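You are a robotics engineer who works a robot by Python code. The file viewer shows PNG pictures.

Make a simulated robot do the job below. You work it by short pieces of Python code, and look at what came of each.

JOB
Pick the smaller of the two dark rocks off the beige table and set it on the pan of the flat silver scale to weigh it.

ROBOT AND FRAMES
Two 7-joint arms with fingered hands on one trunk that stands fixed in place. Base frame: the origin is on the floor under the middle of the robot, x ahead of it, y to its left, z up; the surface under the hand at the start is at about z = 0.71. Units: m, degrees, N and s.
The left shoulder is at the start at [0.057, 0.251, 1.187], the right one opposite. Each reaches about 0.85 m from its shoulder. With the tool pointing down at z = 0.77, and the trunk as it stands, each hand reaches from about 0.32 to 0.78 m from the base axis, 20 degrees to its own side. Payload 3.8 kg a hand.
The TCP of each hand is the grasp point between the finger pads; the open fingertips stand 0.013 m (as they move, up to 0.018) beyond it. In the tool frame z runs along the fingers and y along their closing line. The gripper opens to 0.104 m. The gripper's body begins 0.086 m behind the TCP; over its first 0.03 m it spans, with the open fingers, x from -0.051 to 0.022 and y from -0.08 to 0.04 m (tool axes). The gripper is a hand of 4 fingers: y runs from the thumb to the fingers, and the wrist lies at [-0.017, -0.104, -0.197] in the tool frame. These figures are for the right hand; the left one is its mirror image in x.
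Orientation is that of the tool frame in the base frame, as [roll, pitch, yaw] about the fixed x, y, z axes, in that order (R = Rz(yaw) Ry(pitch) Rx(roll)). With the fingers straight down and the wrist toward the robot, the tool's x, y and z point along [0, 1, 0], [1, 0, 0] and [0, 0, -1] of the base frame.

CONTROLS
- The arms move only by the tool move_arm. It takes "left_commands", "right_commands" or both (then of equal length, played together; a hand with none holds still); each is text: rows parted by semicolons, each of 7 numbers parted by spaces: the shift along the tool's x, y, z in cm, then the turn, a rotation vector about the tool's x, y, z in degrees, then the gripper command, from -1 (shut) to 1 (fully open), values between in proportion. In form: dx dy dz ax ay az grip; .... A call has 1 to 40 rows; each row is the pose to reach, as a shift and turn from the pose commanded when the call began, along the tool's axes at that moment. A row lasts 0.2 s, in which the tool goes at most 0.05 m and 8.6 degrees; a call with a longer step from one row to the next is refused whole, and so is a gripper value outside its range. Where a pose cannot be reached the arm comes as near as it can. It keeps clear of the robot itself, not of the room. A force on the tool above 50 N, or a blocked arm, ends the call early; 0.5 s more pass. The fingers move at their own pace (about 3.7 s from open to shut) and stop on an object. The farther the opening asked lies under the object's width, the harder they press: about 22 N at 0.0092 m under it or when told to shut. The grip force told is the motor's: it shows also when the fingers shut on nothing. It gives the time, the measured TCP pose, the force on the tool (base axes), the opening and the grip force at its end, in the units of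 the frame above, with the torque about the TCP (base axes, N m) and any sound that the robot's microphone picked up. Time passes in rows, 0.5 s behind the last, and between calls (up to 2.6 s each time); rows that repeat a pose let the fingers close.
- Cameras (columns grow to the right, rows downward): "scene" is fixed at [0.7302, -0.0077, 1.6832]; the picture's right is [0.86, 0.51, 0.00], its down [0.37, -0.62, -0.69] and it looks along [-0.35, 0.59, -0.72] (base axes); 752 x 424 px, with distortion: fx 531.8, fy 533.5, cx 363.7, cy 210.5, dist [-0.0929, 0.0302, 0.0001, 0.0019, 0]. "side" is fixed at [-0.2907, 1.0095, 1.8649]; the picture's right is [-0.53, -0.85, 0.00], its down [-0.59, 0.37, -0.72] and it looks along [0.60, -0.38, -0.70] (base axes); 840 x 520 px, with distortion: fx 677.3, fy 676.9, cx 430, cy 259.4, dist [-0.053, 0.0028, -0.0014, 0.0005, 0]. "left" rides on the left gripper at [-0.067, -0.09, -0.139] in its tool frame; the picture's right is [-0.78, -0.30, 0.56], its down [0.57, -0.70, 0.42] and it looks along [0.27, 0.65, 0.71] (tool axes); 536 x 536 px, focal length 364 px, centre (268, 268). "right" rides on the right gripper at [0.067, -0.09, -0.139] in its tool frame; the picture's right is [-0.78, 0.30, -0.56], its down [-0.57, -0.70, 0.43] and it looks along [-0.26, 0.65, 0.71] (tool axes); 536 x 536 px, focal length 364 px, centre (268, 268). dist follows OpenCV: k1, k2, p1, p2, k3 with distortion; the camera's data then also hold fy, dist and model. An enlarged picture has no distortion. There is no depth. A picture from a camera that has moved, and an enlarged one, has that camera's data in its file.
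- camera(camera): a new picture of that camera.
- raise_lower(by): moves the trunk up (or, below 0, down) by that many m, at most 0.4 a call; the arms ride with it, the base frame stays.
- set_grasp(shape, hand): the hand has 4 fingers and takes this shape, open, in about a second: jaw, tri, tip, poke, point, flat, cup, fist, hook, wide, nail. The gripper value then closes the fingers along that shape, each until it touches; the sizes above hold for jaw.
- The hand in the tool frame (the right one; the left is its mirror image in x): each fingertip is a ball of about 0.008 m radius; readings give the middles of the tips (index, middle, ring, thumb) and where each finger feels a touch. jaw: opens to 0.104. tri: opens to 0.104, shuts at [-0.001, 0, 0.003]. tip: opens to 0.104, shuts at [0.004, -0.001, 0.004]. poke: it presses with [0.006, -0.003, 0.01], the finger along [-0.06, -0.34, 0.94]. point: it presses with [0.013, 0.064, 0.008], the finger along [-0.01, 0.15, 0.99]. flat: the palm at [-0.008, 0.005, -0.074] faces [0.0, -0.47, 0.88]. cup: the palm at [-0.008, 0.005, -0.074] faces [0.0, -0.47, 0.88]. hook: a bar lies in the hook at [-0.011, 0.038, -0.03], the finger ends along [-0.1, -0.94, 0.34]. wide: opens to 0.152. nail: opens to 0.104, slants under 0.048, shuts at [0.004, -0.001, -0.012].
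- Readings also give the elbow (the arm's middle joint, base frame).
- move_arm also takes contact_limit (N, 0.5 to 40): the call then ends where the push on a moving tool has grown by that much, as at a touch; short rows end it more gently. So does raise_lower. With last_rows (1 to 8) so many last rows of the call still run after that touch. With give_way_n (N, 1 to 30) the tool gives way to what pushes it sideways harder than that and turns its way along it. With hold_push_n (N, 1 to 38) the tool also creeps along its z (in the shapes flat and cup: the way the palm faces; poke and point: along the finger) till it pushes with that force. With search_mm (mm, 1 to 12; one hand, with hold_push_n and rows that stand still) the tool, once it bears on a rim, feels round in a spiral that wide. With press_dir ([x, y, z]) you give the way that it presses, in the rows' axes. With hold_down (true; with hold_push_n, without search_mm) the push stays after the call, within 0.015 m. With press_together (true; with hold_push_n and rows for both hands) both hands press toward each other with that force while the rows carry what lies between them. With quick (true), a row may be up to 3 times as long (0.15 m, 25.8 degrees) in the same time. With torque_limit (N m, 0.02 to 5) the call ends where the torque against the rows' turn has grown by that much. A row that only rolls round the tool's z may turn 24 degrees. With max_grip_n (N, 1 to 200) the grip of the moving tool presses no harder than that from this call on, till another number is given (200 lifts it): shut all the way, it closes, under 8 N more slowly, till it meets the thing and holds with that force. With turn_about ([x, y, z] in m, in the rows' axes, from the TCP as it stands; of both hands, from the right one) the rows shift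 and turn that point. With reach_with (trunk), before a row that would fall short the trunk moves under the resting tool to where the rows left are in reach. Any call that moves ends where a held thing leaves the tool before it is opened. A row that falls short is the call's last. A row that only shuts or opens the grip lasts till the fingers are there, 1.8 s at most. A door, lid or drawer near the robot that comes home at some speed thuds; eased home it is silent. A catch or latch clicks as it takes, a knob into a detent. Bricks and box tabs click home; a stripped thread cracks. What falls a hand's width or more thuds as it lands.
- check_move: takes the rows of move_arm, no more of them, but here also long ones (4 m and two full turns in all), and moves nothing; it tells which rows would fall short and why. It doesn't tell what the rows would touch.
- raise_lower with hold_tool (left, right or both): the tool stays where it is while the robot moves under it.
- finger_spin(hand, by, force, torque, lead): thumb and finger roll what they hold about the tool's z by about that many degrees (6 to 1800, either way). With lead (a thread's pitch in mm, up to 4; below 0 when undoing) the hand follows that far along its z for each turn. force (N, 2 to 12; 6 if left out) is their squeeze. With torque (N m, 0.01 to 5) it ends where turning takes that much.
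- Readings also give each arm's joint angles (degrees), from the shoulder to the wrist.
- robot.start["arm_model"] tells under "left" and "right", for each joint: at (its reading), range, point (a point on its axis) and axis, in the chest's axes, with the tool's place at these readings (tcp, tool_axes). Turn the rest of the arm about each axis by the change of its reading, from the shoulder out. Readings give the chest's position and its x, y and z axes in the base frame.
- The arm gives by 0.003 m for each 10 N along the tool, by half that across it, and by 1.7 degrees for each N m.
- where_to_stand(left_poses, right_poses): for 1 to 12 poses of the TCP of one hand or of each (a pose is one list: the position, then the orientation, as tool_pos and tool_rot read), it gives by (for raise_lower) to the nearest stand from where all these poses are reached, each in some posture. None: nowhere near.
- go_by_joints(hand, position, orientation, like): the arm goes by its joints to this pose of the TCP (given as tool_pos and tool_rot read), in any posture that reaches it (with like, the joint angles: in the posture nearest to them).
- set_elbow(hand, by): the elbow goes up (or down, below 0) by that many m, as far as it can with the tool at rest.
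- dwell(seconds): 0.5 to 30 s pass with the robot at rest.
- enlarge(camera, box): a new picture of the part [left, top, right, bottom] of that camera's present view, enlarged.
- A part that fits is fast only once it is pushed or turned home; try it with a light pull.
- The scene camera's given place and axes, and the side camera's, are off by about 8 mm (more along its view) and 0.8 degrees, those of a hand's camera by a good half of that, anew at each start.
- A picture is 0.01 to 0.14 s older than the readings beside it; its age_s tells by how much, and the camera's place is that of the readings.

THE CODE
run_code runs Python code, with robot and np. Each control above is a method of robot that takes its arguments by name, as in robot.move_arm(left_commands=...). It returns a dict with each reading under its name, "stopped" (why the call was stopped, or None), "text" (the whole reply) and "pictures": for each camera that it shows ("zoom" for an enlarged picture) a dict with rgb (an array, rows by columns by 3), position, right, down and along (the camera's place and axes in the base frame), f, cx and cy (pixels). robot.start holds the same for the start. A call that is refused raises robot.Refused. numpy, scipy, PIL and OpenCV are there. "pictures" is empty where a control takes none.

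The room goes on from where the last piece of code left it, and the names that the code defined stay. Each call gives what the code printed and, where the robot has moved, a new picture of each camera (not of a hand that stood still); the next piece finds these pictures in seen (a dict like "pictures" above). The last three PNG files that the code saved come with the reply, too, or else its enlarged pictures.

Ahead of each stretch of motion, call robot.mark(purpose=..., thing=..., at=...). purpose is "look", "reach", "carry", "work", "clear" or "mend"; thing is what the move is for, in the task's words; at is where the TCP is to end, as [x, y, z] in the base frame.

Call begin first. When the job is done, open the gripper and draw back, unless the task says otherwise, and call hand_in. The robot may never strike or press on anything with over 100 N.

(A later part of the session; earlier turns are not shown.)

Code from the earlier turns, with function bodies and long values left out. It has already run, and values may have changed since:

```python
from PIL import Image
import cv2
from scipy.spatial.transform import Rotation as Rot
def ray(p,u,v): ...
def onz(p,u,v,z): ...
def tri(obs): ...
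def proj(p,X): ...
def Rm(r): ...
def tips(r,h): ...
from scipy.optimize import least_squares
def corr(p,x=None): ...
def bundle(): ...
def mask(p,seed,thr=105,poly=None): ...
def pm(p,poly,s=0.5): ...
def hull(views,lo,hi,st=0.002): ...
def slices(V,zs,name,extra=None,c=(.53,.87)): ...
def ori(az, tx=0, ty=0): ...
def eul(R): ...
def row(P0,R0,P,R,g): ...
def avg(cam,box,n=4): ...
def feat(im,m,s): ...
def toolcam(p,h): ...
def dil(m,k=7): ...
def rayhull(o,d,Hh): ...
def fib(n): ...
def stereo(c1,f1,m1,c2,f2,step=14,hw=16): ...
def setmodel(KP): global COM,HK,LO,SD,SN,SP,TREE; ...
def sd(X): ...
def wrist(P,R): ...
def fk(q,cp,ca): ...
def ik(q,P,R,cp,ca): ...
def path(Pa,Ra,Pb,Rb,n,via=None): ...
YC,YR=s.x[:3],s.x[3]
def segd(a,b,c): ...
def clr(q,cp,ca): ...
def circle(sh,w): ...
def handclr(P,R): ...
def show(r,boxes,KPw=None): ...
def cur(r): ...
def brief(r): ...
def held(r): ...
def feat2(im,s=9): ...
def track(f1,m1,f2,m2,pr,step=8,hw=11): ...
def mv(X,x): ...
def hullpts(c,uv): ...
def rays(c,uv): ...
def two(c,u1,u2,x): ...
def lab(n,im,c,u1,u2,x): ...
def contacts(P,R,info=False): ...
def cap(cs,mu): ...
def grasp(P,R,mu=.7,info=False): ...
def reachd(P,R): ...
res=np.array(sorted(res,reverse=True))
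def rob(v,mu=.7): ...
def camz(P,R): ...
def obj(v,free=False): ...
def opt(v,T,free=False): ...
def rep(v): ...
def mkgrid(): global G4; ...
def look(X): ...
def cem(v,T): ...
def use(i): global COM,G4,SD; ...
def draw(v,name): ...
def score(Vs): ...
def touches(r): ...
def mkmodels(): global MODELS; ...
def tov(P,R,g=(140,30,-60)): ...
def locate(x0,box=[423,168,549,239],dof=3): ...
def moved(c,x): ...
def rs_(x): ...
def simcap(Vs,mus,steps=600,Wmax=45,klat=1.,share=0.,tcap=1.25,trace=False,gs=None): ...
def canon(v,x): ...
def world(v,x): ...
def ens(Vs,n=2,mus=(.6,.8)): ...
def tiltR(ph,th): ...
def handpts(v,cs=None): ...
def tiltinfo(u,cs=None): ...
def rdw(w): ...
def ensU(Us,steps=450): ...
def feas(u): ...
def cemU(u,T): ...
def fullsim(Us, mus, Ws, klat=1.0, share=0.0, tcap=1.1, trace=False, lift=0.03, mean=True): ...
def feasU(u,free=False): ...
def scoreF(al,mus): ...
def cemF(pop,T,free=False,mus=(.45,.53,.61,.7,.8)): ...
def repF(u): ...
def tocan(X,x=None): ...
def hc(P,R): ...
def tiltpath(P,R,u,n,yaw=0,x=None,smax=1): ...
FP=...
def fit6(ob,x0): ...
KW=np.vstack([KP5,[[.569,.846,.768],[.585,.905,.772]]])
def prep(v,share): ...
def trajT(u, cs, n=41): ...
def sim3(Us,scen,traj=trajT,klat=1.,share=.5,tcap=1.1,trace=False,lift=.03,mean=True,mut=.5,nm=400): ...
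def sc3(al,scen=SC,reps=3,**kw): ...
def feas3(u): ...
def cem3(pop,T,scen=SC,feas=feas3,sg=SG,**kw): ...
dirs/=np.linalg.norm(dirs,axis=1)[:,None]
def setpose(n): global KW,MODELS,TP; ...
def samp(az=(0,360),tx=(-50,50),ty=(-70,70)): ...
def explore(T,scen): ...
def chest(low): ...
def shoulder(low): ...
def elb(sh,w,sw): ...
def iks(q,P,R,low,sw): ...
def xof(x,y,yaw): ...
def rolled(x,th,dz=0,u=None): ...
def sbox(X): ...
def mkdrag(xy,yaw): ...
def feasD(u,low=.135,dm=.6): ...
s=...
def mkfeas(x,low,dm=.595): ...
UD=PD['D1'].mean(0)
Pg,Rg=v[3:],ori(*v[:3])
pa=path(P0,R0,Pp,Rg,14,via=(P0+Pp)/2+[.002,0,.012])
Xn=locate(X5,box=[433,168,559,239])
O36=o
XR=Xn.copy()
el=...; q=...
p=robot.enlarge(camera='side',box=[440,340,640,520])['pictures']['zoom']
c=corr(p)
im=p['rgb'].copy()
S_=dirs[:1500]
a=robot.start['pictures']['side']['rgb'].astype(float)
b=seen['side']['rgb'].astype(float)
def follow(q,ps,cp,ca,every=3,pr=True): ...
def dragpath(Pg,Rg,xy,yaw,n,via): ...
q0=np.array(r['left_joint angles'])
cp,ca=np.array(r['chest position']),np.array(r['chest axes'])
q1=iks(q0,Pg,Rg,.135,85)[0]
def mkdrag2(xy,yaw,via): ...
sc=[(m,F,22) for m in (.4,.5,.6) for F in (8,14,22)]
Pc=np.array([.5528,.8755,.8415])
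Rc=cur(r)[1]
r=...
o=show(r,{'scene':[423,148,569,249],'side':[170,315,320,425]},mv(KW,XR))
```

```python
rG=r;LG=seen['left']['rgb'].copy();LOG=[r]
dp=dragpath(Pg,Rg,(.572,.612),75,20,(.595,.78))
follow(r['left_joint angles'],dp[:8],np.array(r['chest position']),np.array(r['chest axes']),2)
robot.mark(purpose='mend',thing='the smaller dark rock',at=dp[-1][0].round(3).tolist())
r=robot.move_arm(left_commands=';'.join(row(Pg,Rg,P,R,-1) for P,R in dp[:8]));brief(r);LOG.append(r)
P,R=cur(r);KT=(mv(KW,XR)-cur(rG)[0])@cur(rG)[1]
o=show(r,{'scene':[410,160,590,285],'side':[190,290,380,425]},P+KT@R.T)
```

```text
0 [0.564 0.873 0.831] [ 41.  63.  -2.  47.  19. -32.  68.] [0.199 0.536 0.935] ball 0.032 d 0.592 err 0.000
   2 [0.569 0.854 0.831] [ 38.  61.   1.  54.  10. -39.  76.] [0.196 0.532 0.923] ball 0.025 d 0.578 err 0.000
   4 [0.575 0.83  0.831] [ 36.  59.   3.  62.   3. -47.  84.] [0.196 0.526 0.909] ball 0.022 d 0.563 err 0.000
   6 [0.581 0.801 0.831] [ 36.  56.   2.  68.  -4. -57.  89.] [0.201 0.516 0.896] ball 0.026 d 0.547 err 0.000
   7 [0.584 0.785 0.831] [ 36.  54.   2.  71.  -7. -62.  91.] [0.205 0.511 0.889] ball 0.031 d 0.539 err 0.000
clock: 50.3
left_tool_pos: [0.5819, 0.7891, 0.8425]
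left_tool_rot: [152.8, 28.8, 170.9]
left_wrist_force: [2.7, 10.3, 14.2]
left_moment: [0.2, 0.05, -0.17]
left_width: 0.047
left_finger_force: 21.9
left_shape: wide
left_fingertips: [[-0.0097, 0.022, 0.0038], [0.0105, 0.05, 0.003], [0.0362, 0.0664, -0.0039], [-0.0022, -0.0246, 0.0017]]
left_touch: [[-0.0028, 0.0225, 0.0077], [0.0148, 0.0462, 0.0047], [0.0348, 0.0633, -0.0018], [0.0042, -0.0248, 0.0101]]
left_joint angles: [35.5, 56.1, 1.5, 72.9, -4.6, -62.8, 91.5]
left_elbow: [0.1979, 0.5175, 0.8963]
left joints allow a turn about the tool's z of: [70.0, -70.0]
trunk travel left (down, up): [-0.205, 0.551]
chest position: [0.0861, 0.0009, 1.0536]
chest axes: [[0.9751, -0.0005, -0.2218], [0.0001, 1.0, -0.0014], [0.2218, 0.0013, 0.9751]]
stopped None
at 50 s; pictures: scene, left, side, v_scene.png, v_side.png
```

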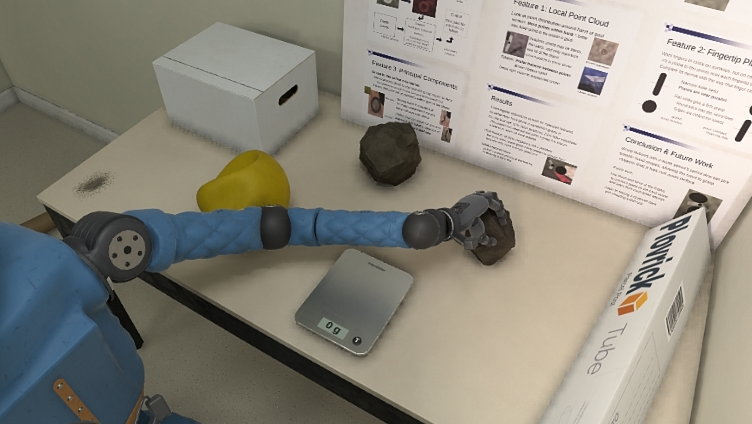

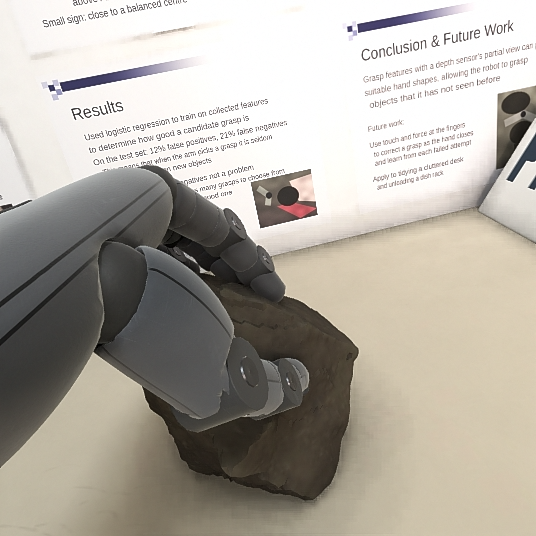

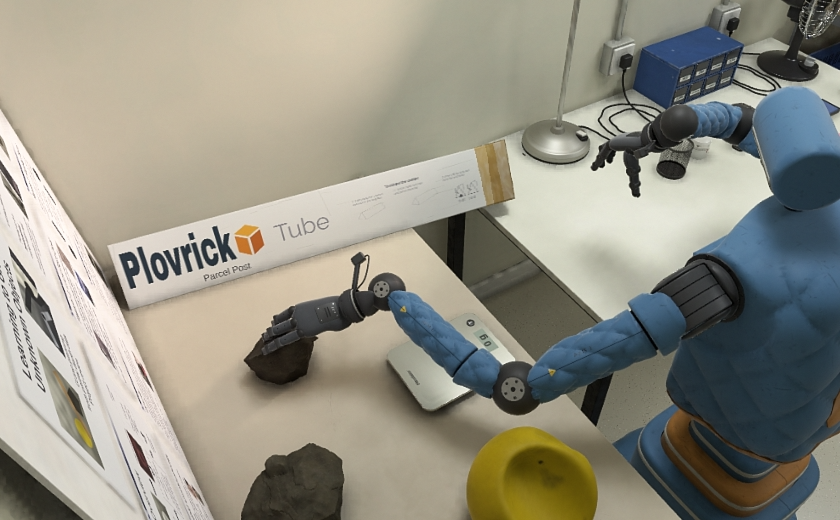

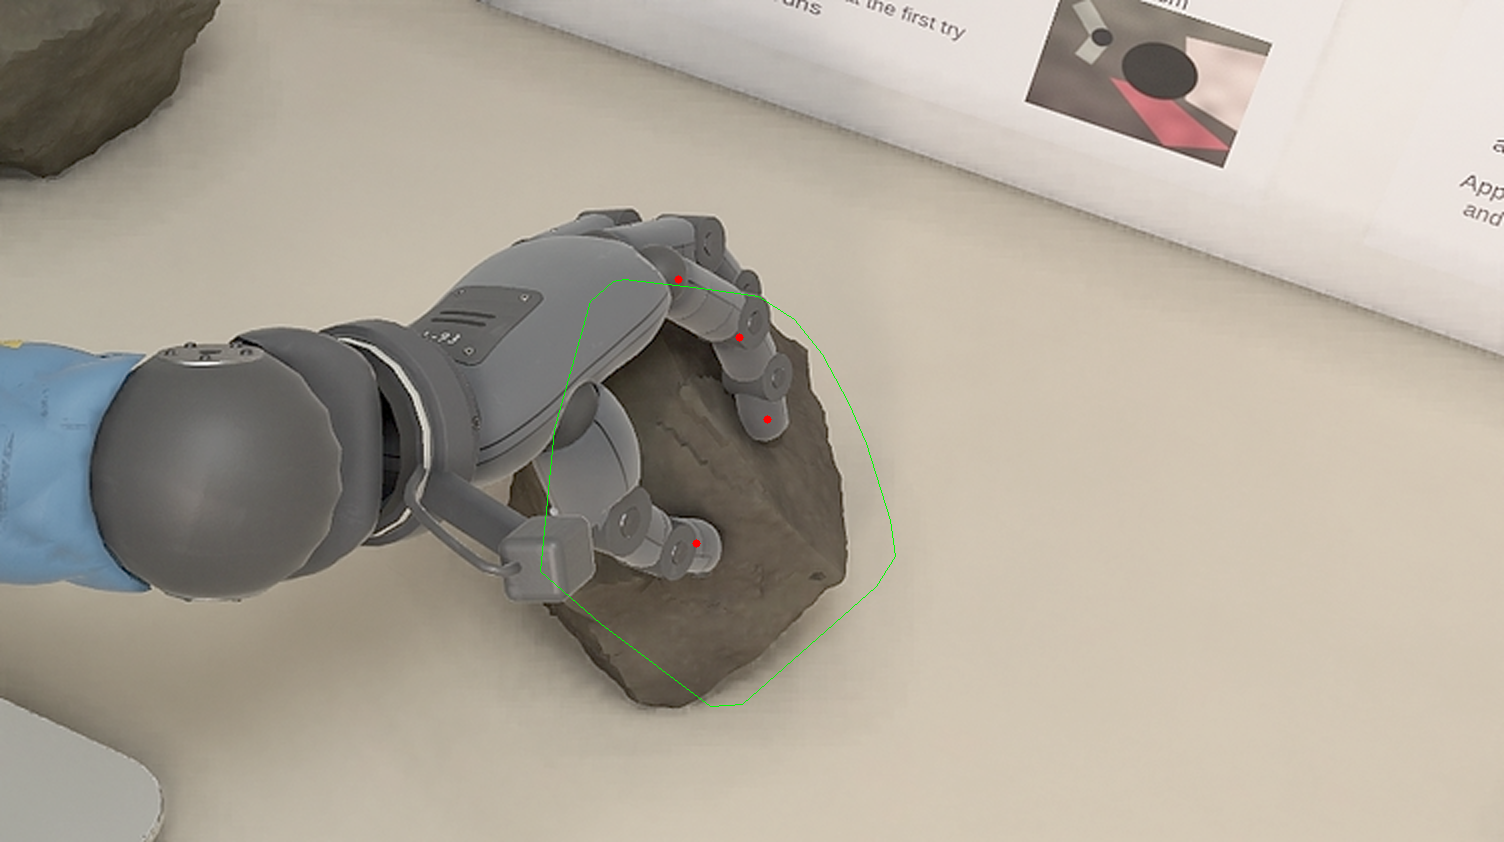

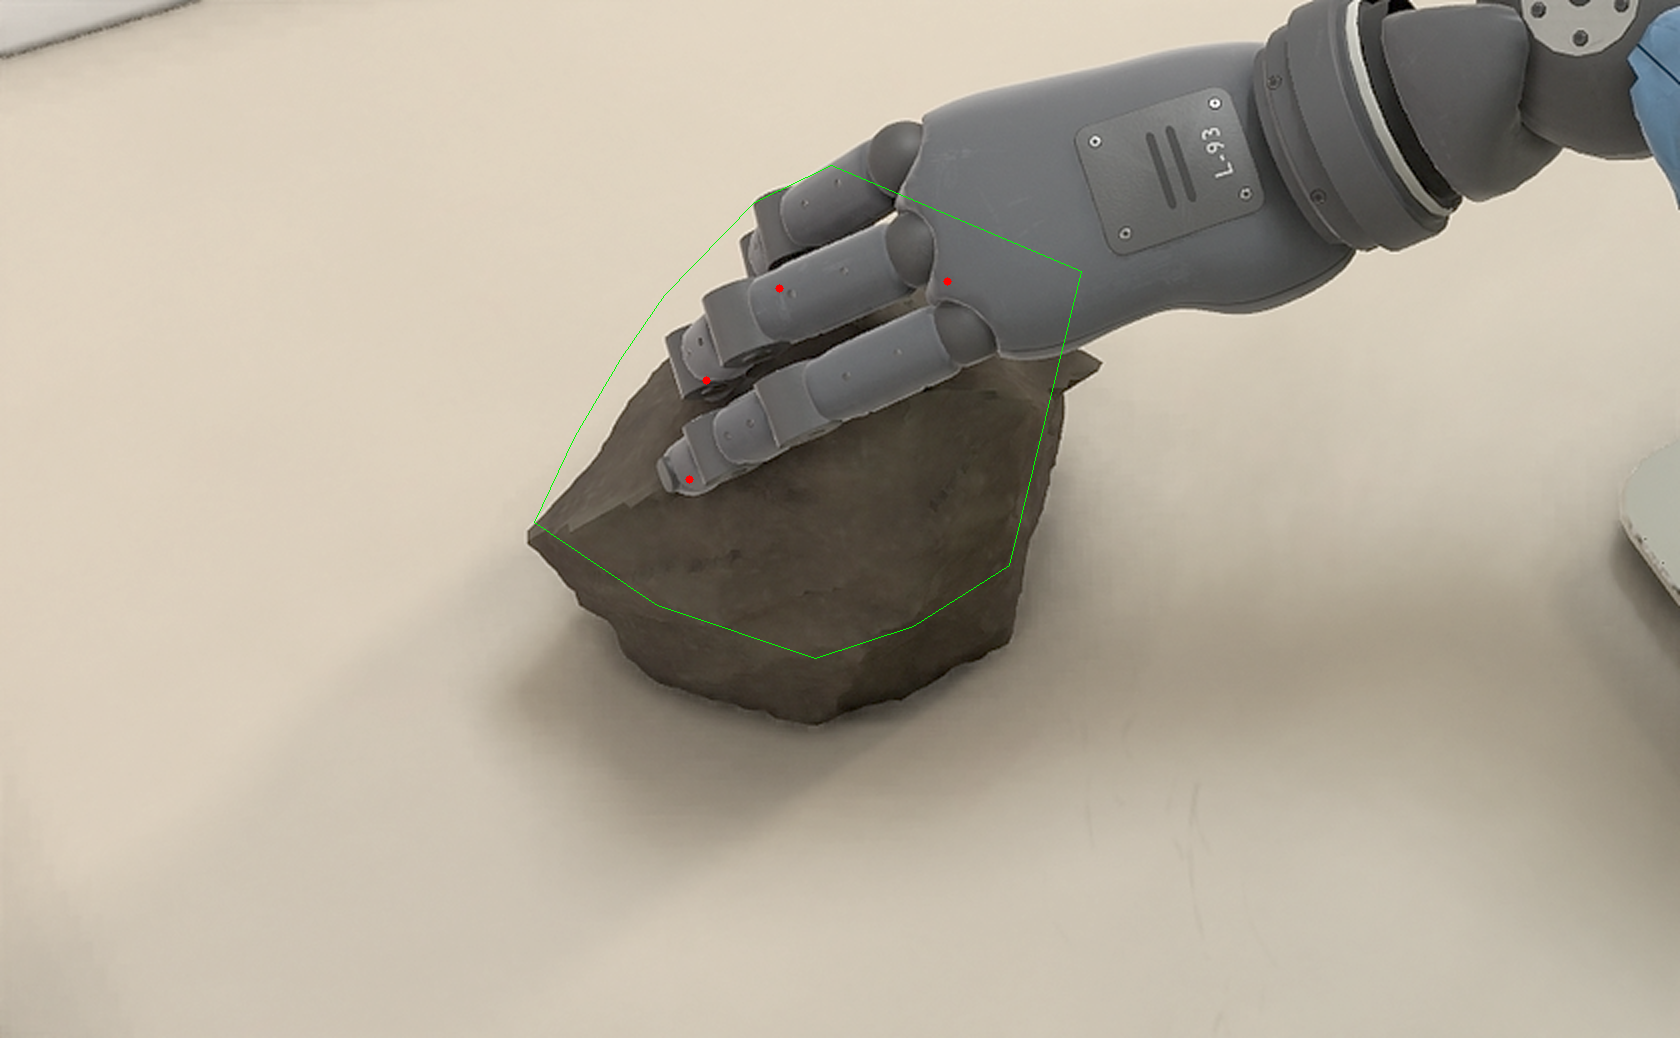

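```python
O50=o
print(FP)
Xn=locate(xof(.568,.812,48),box=[423,196,549,267]);print(mv(COM,Xn));XR=Xn.copy();touches(r)
print(canon(tov(*cur(r),(90,24,-31)),XR));print(tocan(tips(r,'left'),XR))
o=show(r,{'scene':[410,160,590,285],'side':[190,290,380,425],'left':[0,0,536,536]},mv(KW,Xn))
```

```text
{'hole': [0.555, 0.8184, 0.8159], 'step': [0.5137, 0.8616, 0.8671], 'step2': [0.5244, 0.844, 0.8585], 's3': [0.5134, 0.8486, 0.8559], 's4': [0.5184, 0.8422, 0.8529], 'right': [0.59, 0.922, 0.808], 'spur': [0.47, 0.8255, 0.817], 'notch': [0.5025, 0.8255, 0.821], 'hole2': [0.579, 0.873, 0.813], 'tip': [0.486, 0.897, 0.882]}
ncc 0.17216981947422028 [ 0.0379 -0.0634  0.      0.      0.      0.743 ] 42.57265159946998
[0.5643 0.8087 0.8101]
i [0.5864 0.8122 0.8469] [ 0.51 -0.37  0.78] 0.0079
m [0.5679 0.8351 0.8502] [0.43 0.37 0.82] 0.006
r [0.546  0.851  0.8525] [-0.62  0.56  0.55] 0.004
t [0.5852 0.7709 0.8227] [ 0.13 -0.37  0.92] 0.0106
[ 52.2334  23.6131 -31.7205   0.5261   0.8455   0.8425]
[[0.5461 0.8546 0.853 ]
 [0.5503 0.8888 0.8551]
 [0.5412 0.9187 0.8547]
 [0.5145 0.8261 0.8324]]
at 50 s; pictures: v_scene.png, v_side.png, v_left.png
```

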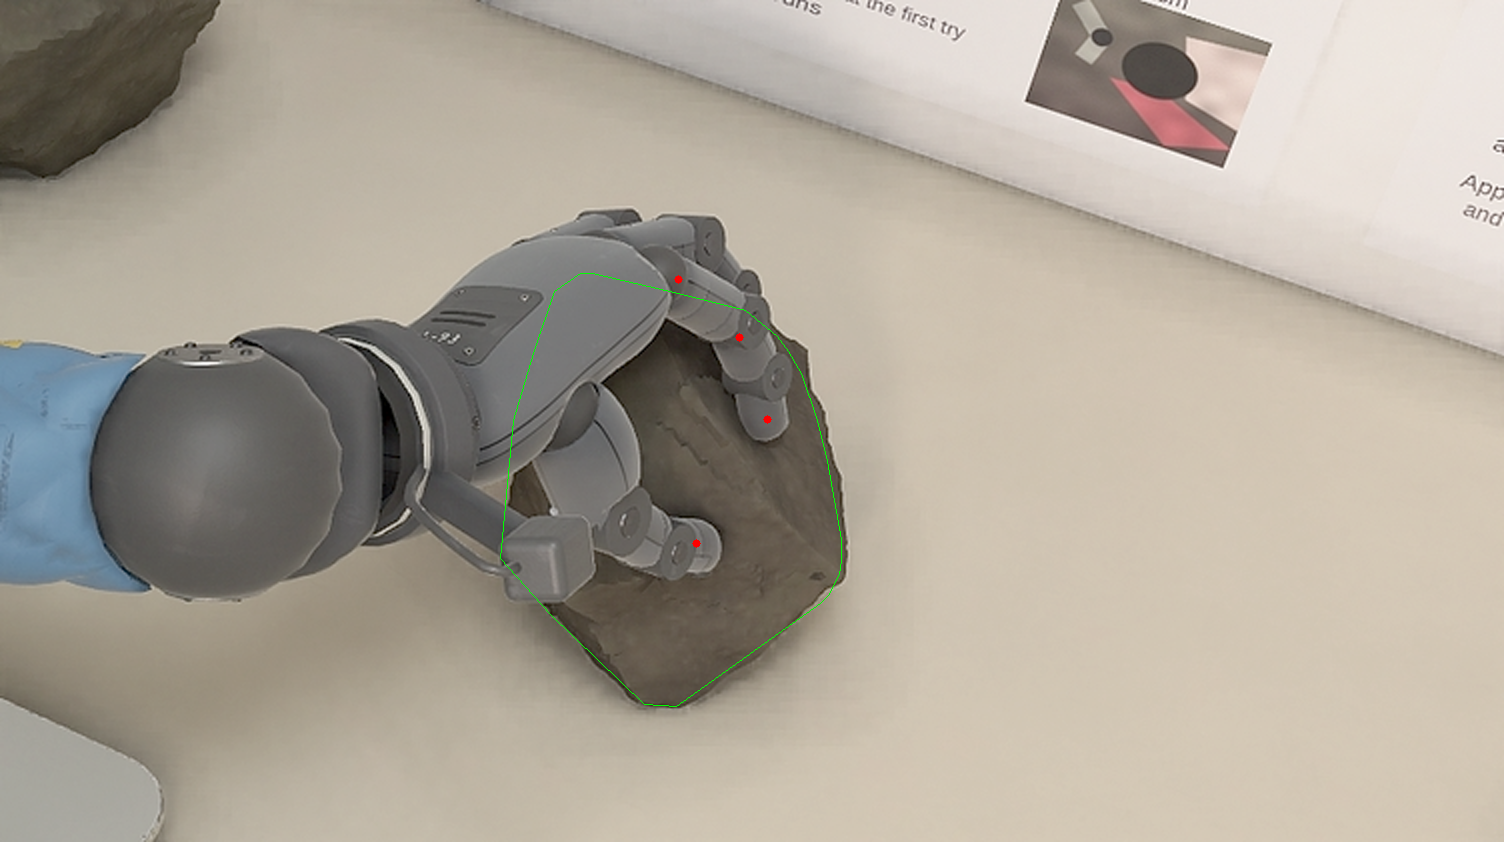

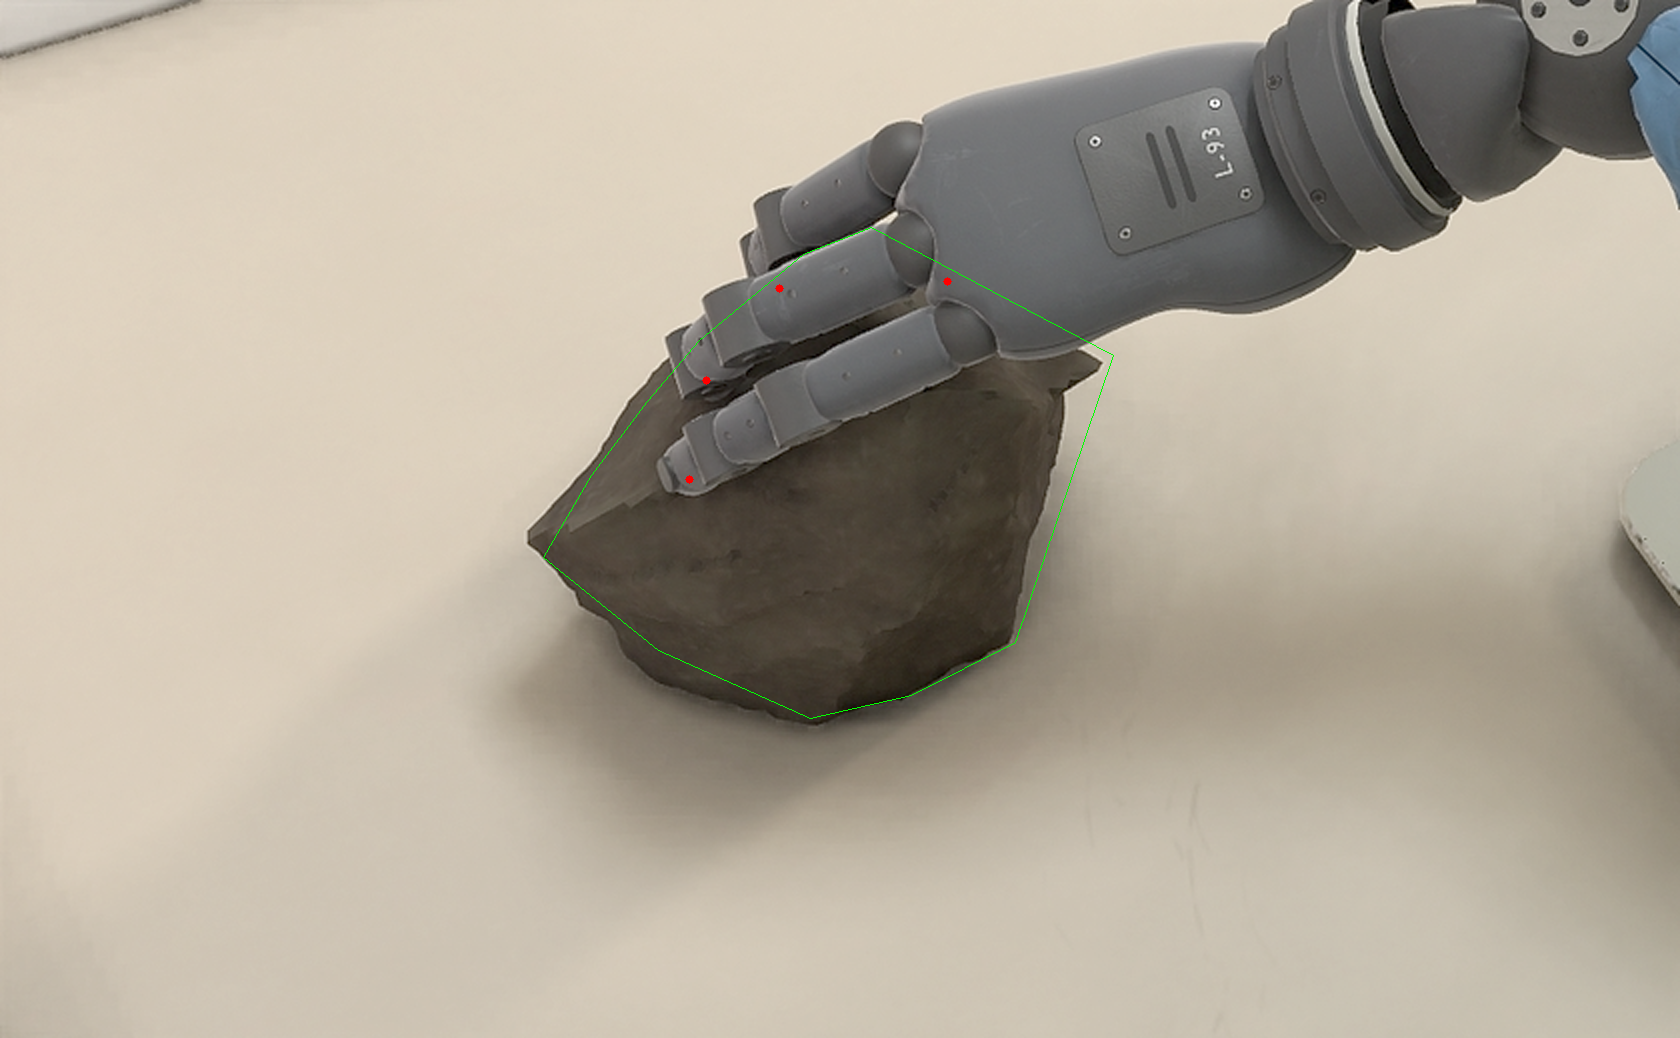

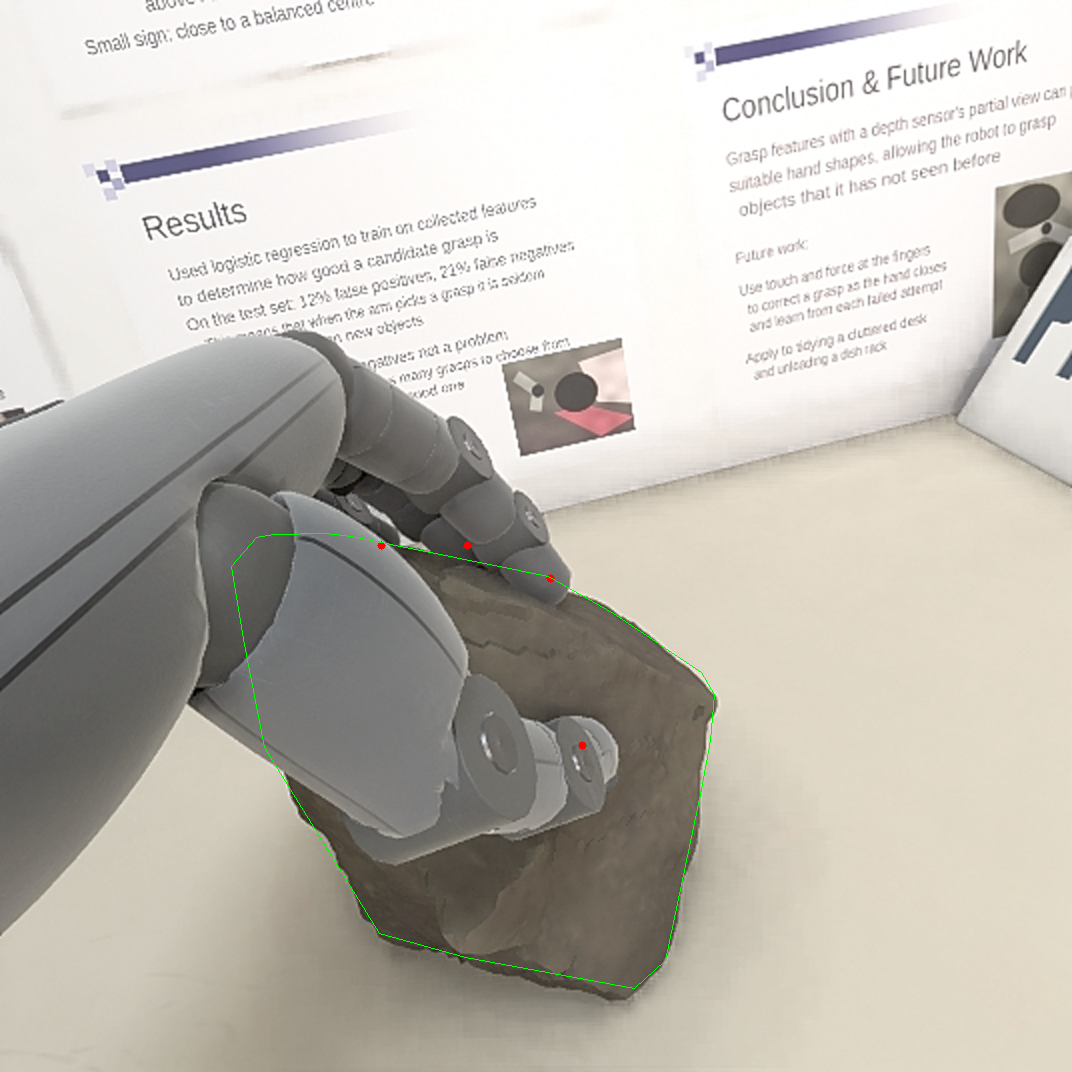

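```python
Pc,Rc=dp[7]
dp2=dragpath(Pc,Rc,(.572,.675),68,10,(.572,.742))
follow(r['left_joint angles'],dp2,np.array(r['chest position']),np.array(r['chest axes']),3)
G=lambda w:w/.076-1
robot.mark(purpose='mend',thing='the smaller dark rock',at=dp2[-1][0].round(3).tolist())
r=robot.move_arm(left_commands=';'.join(row(Pc,Rc,P,R,G(.044)) for P,R in dp2));brief(r);LOG.append(r)
Xn=xof(.57,.677,66)
o=show(r,{'scene':[390,200,570,325],'side':[240,250,430,385],'left':[0,0,536,536]},mv(KW,Xn))
```

```text
0 [0.585 0.777 0.831] [ 37.  54.  -1.  72.  -8. -65.  94.] [0.208 0.509 0.889] ball 0.034 d 0.536 err 0.000
   3 [0.592 0.738 0.831] [ 42.  48.  -4.  75. -17. -78.  98.] [0.234 0.488 0.876] ball 0.063 d 0.529 err 0.000
   6 [0.597 0.693 0.831] [ 48.  42.  -9.  74. -25. -91. 102.] [0.267 0.46  0.868] ball 0.105 d 0.530 err 0.000
   9 [0.6   0.661 0.831] [ 52.  37. -12.  72. -31. -99. 105.] [0.29  0.439 0.867] ball 0.135 d 0.536 err 0.000
clock: 51.9
left_tool_pos: [0.584, 0.752, 0.8561]
left_tool_rot: [150.2, 27.4, 177.8]
left_wrist_force: [-0.5, 9.3, 14.1]
left_moment: [0.34, 0.47, -0.58]
left_width: 0.0507
left_finger_force: 0.1
left_shape: wide
left_fingertips: [[-0.009, 0.0305, 0.0044], [0.0112, 0.021, 0.0033], [0.0334, 0.0362, 0.0], [-0.0007, -0.0414, 0.003]]
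left_touch: [-, [0.0162, 0.0181, 0.0078], [0.0363, 0.0336, 0.0039], [0.0027, -0.038, 0.007]]
left_joint angles: [40.1, 51.3, -2.3, 78.0, -15.0, -77.0, 94.7]
left_elbow: [0.2187, 0.4986, 0.8884]
left joints allow a turn about the tool's z of: [80.0, -80.0]
trunk travel left (down, up): [-0.204, 0.552]
chest position: [0.086, 0.0006, 1.0535]
chest axes: [[0.9751, -0.0006, -0.2217], [0.0003, 1.0, -0.0012], [0.2217, 0.0011, 0.9751]]
stopped in row 5 (left hand): the held thing left the tool; the commanded pose is now the measured one
stopped stopped in row 5 (left hand): the held thing left the tool; the commanded pose is now the measured one
at 52 s; pictures: scene, left, side, v_scene.png, v_side.png, v_left.png
```

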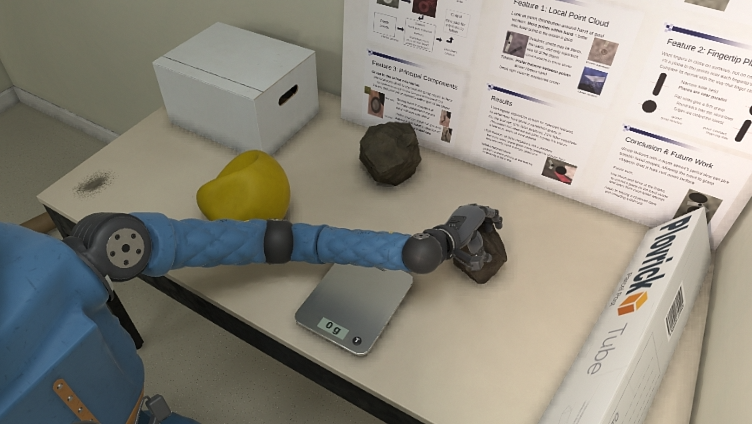

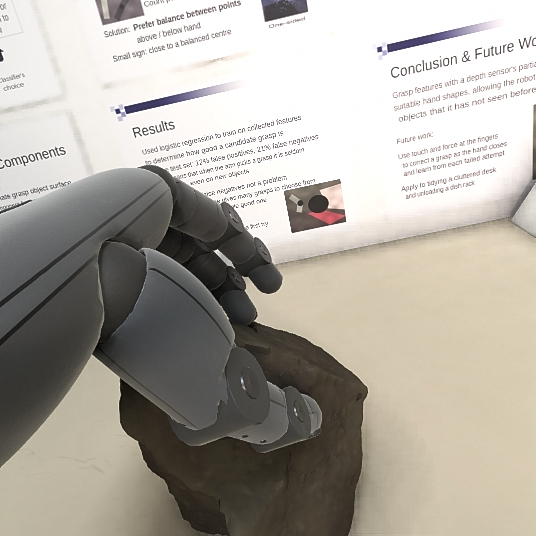

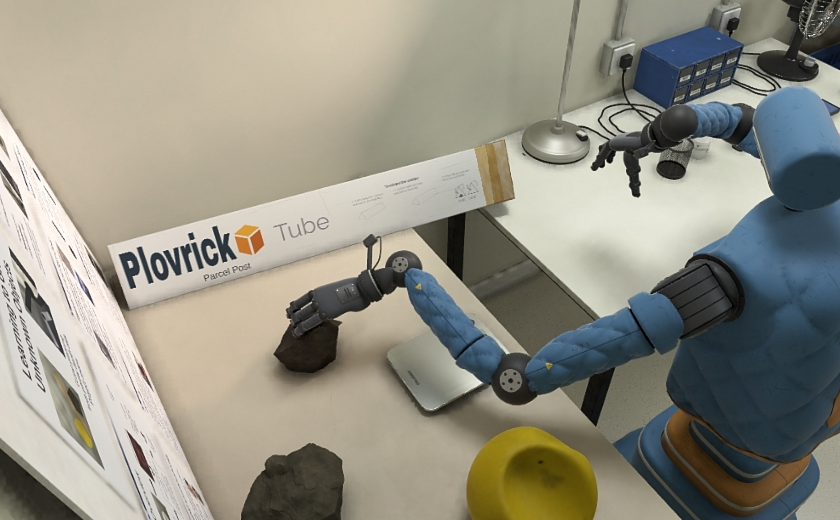

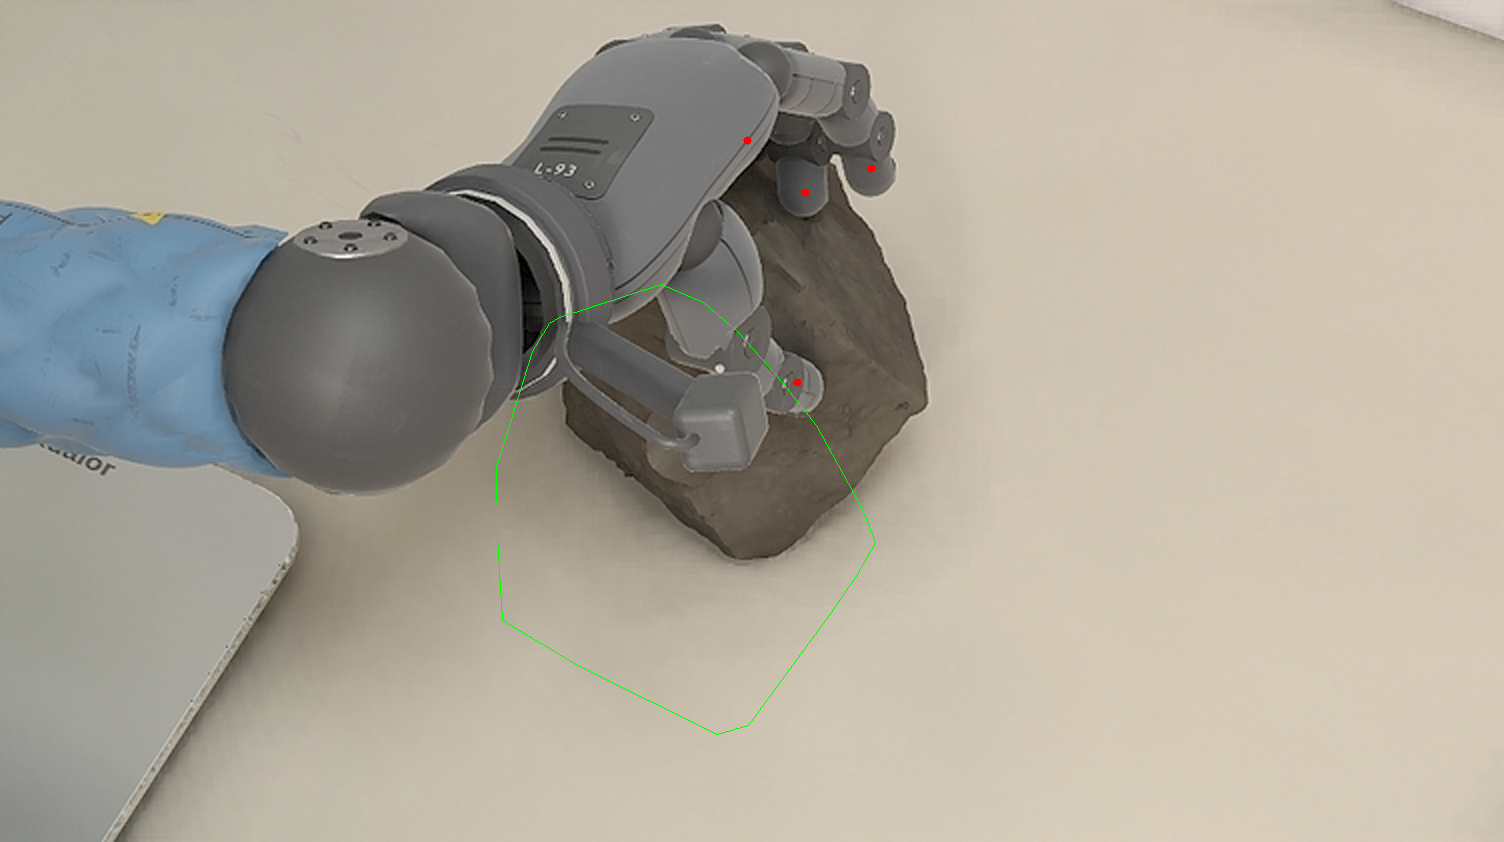

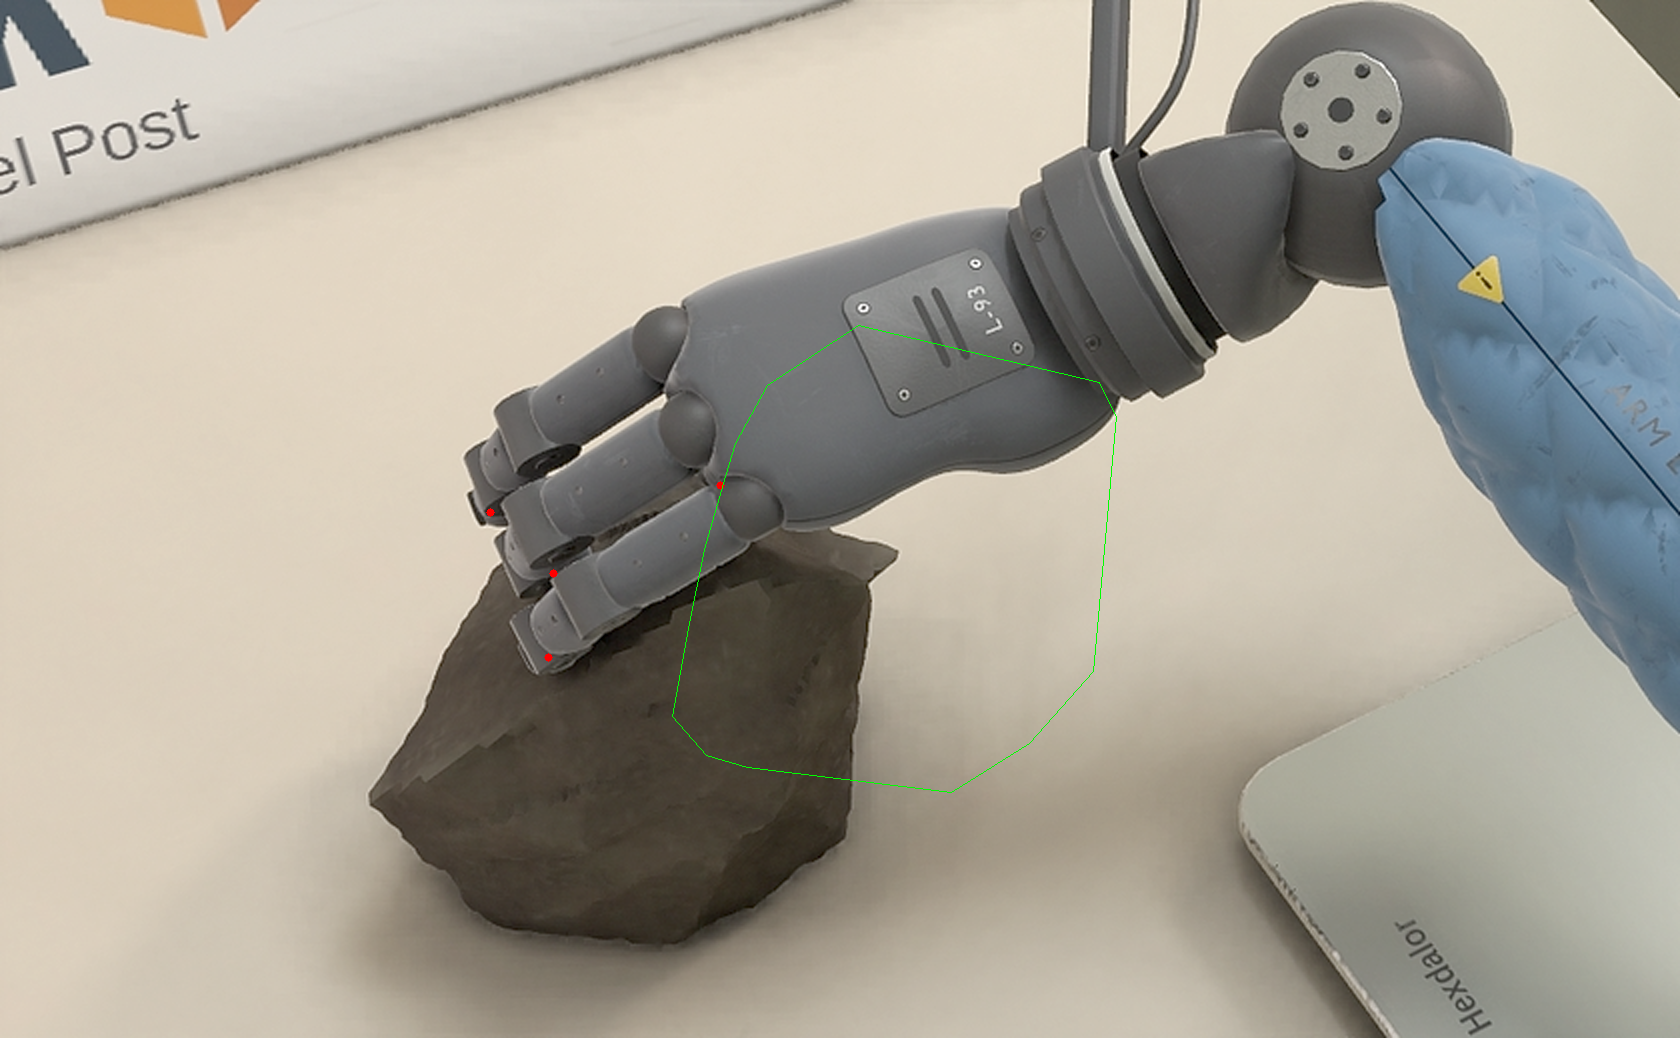

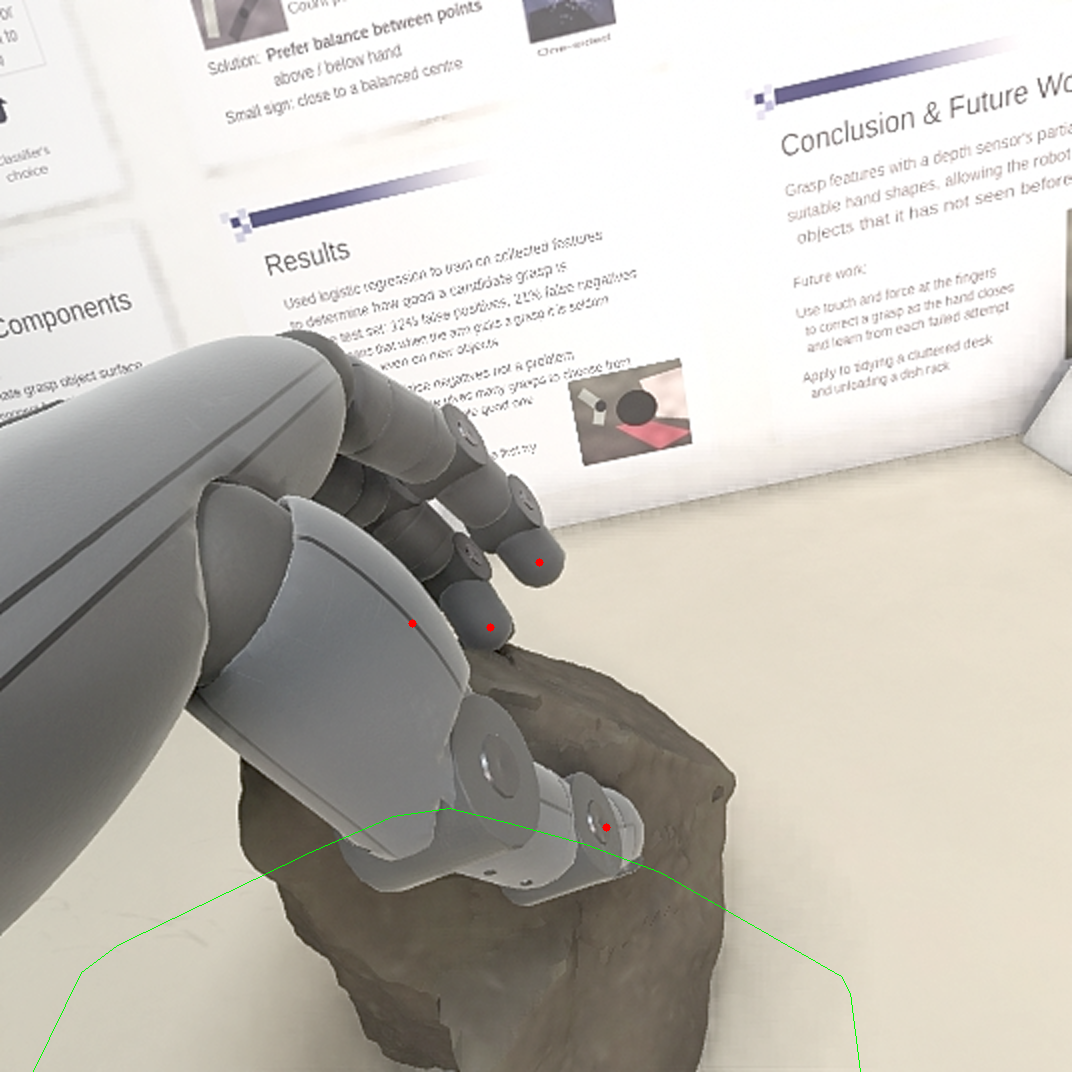

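```python
O52=o
cS,cD,cL=[corr(O52[k]) for k in ('scene','side','left')]
ob=[(cS,903,406,'hole'),(cL,717,794,'hole'),(cD,898,551,'spur'),(cD,370,797,'right')]
obs={36:[(corr(O36['scene']),954,604,'hole'),(corr(O36['left']),754,653,'hole'),(corr(O36['side']),423,586,'right'),(corr(O36['scene']),977,353,'right')],
 50:[(corr(O50['scene']),817,576,'hole'),(corr(O50['left']),698,712,'hole'),(corr(O50['side']),528,537,'right'),(corr(O50['side']),1101,363,'spur'),(corr(O50['scene']),807,349,'right')],52:ob}
def res(z):
    F_=dict(FP);F_['right']=z[9:12];F_['spur']=z[12:15];o_=[]
    for j,k in enumerate(obs):
        x=xof(*z[3*j:3*j+3])
        o_+=[(proj(c,mv(np.array(F_[n]),x))[0]-[u/2,v/2])/c['f']*np.linalg.norm(c['position']-mv(COM,x))*1000 for c,u,v,n in obs[k]]
    return np.r_[np.concatenate(o_),(z[:2]-[.5615,.8977])*1000,z[2]-35.5,(z[9:12]-FP['right'])*300,(z[12:]-FP['spur'])*500]
s=least_squares(res,np.r_[.5615,.8977,36,.564,.809,42,.56,.75,50,FP['right'],FP['spur']],x_scale='jac');print(s.x,s.fun.round(1))
XV={k:xof(*s.x[3*j:3*j+3]) for j,k in enumerate(obs)};XR=XV[52];FP['right']=list(s.x[9:12]);FP['spur']=list(s.x[12:])
o=show(r,{'scene':[390,200,570,325],'side':[240,250,430,385]},mv(KW,XR))
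def haspic(v): return isinstance(v,dict) and ('rgb' in v or any(isinstance(w,dict) and 'rgb' in w for w in v.values()))
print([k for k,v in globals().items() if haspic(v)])
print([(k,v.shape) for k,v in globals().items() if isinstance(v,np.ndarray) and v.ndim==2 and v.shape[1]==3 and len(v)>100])
```

```text
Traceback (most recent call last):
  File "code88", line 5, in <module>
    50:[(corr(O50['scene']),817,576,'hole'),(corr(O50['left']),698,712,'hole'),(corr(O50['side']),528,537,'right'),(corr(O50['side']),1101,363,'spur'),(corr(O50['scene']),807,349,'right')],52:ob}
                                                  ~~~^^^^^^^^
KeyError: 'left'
at 52 s; pictures: none, as the robot has not moved
```

```python
obs={36:[(corr(O36['scene']),954,604,'hole'),(corr(O36['left']),754,653,'hole'),(corr(O36['side']),423,586,'right'),(corr(O36['scene']),977,353,'right')],
 50:[(corr(O50['scene']),817,576,'hole'),(corr(O50['side']),528,537,'right'),(corr(O50['side']),1101,363,'spur'),(corr(O50['scene']),807,349,'right')],52:ob}
def res(z):
    F_=dict(FP);F_['right']=z[9:12];F_['spur']=z[12:15];o_=[]
    for j,k in enumerate(obs):
        x=xof(*z[3*j:3*j+3])
        o_+=[(proj(c,mv(np.array(F_[n]),x))[0]-[u/2,v/2])/c['f']*np.linalg.norm(c['position']-mv(COM,x))*1000 for c,u,v,n in obs[k]]
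    return np.r_[np.concatenate(o_),(z[:2]-[.5615,.8977])*1000,z[2]-35.5,(z[9:12]-FP['right'])*300,(z[12:]-FP['spur'])*500]
s=least_squares(res,np.r_[.5615,.8977,36,.564,.809,42,.56,.75,50,FP['right'],FP['spur']],x_scale='jac');print(s.x,s.fun.round(1))
XV={k:xof(*s.x[3*j:3*j+3]) for j,k in enumerate(obs)};XR=XV[52];FP['right']=list(s.x[9:12]);FP['spur']=list(s.x[12:])
o=show(r,{'scene':[390,200,570,325],'side':[240,250,430,385]},mv(KW,XR))
def haspic(v): return isinstance(v,dict) and ('rgb' in v or any(isinstance(w,dict) and 'rgb' in w for w in v.values()))
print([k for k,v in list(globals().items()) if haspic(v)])
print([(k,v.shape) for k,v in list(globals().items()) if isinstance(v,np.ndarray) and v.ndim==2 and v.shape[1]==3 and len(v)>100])
```

```text
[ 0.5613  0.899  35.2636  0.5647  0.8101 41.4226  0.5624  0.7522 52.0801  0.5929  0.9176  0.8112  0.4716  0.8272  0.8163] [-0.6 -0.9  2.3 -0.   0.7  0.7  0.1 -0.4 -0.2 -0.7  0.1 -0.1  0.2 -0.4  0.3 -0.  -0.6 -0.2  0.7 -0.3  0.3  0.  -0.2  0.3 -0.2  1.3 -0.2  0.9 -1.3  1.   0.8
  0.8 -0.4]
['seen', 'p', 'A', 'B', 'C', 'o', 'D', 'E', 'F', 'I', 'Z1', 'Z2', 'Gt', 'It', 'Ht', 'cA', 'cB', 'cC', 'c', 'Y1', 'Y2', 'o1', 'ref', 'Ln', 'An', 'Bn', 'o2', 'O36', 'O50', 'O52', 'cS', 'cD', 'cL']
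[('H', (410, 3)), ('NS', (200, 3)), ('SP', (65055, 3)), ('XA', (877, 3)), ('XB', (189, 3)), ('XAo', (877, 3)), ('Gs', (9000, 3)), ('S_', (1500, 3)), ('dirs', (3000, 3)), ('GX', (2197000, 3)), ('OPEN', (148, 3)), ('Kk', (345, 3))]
at 52 s; pictures: v_scene.png, v_side.png
```

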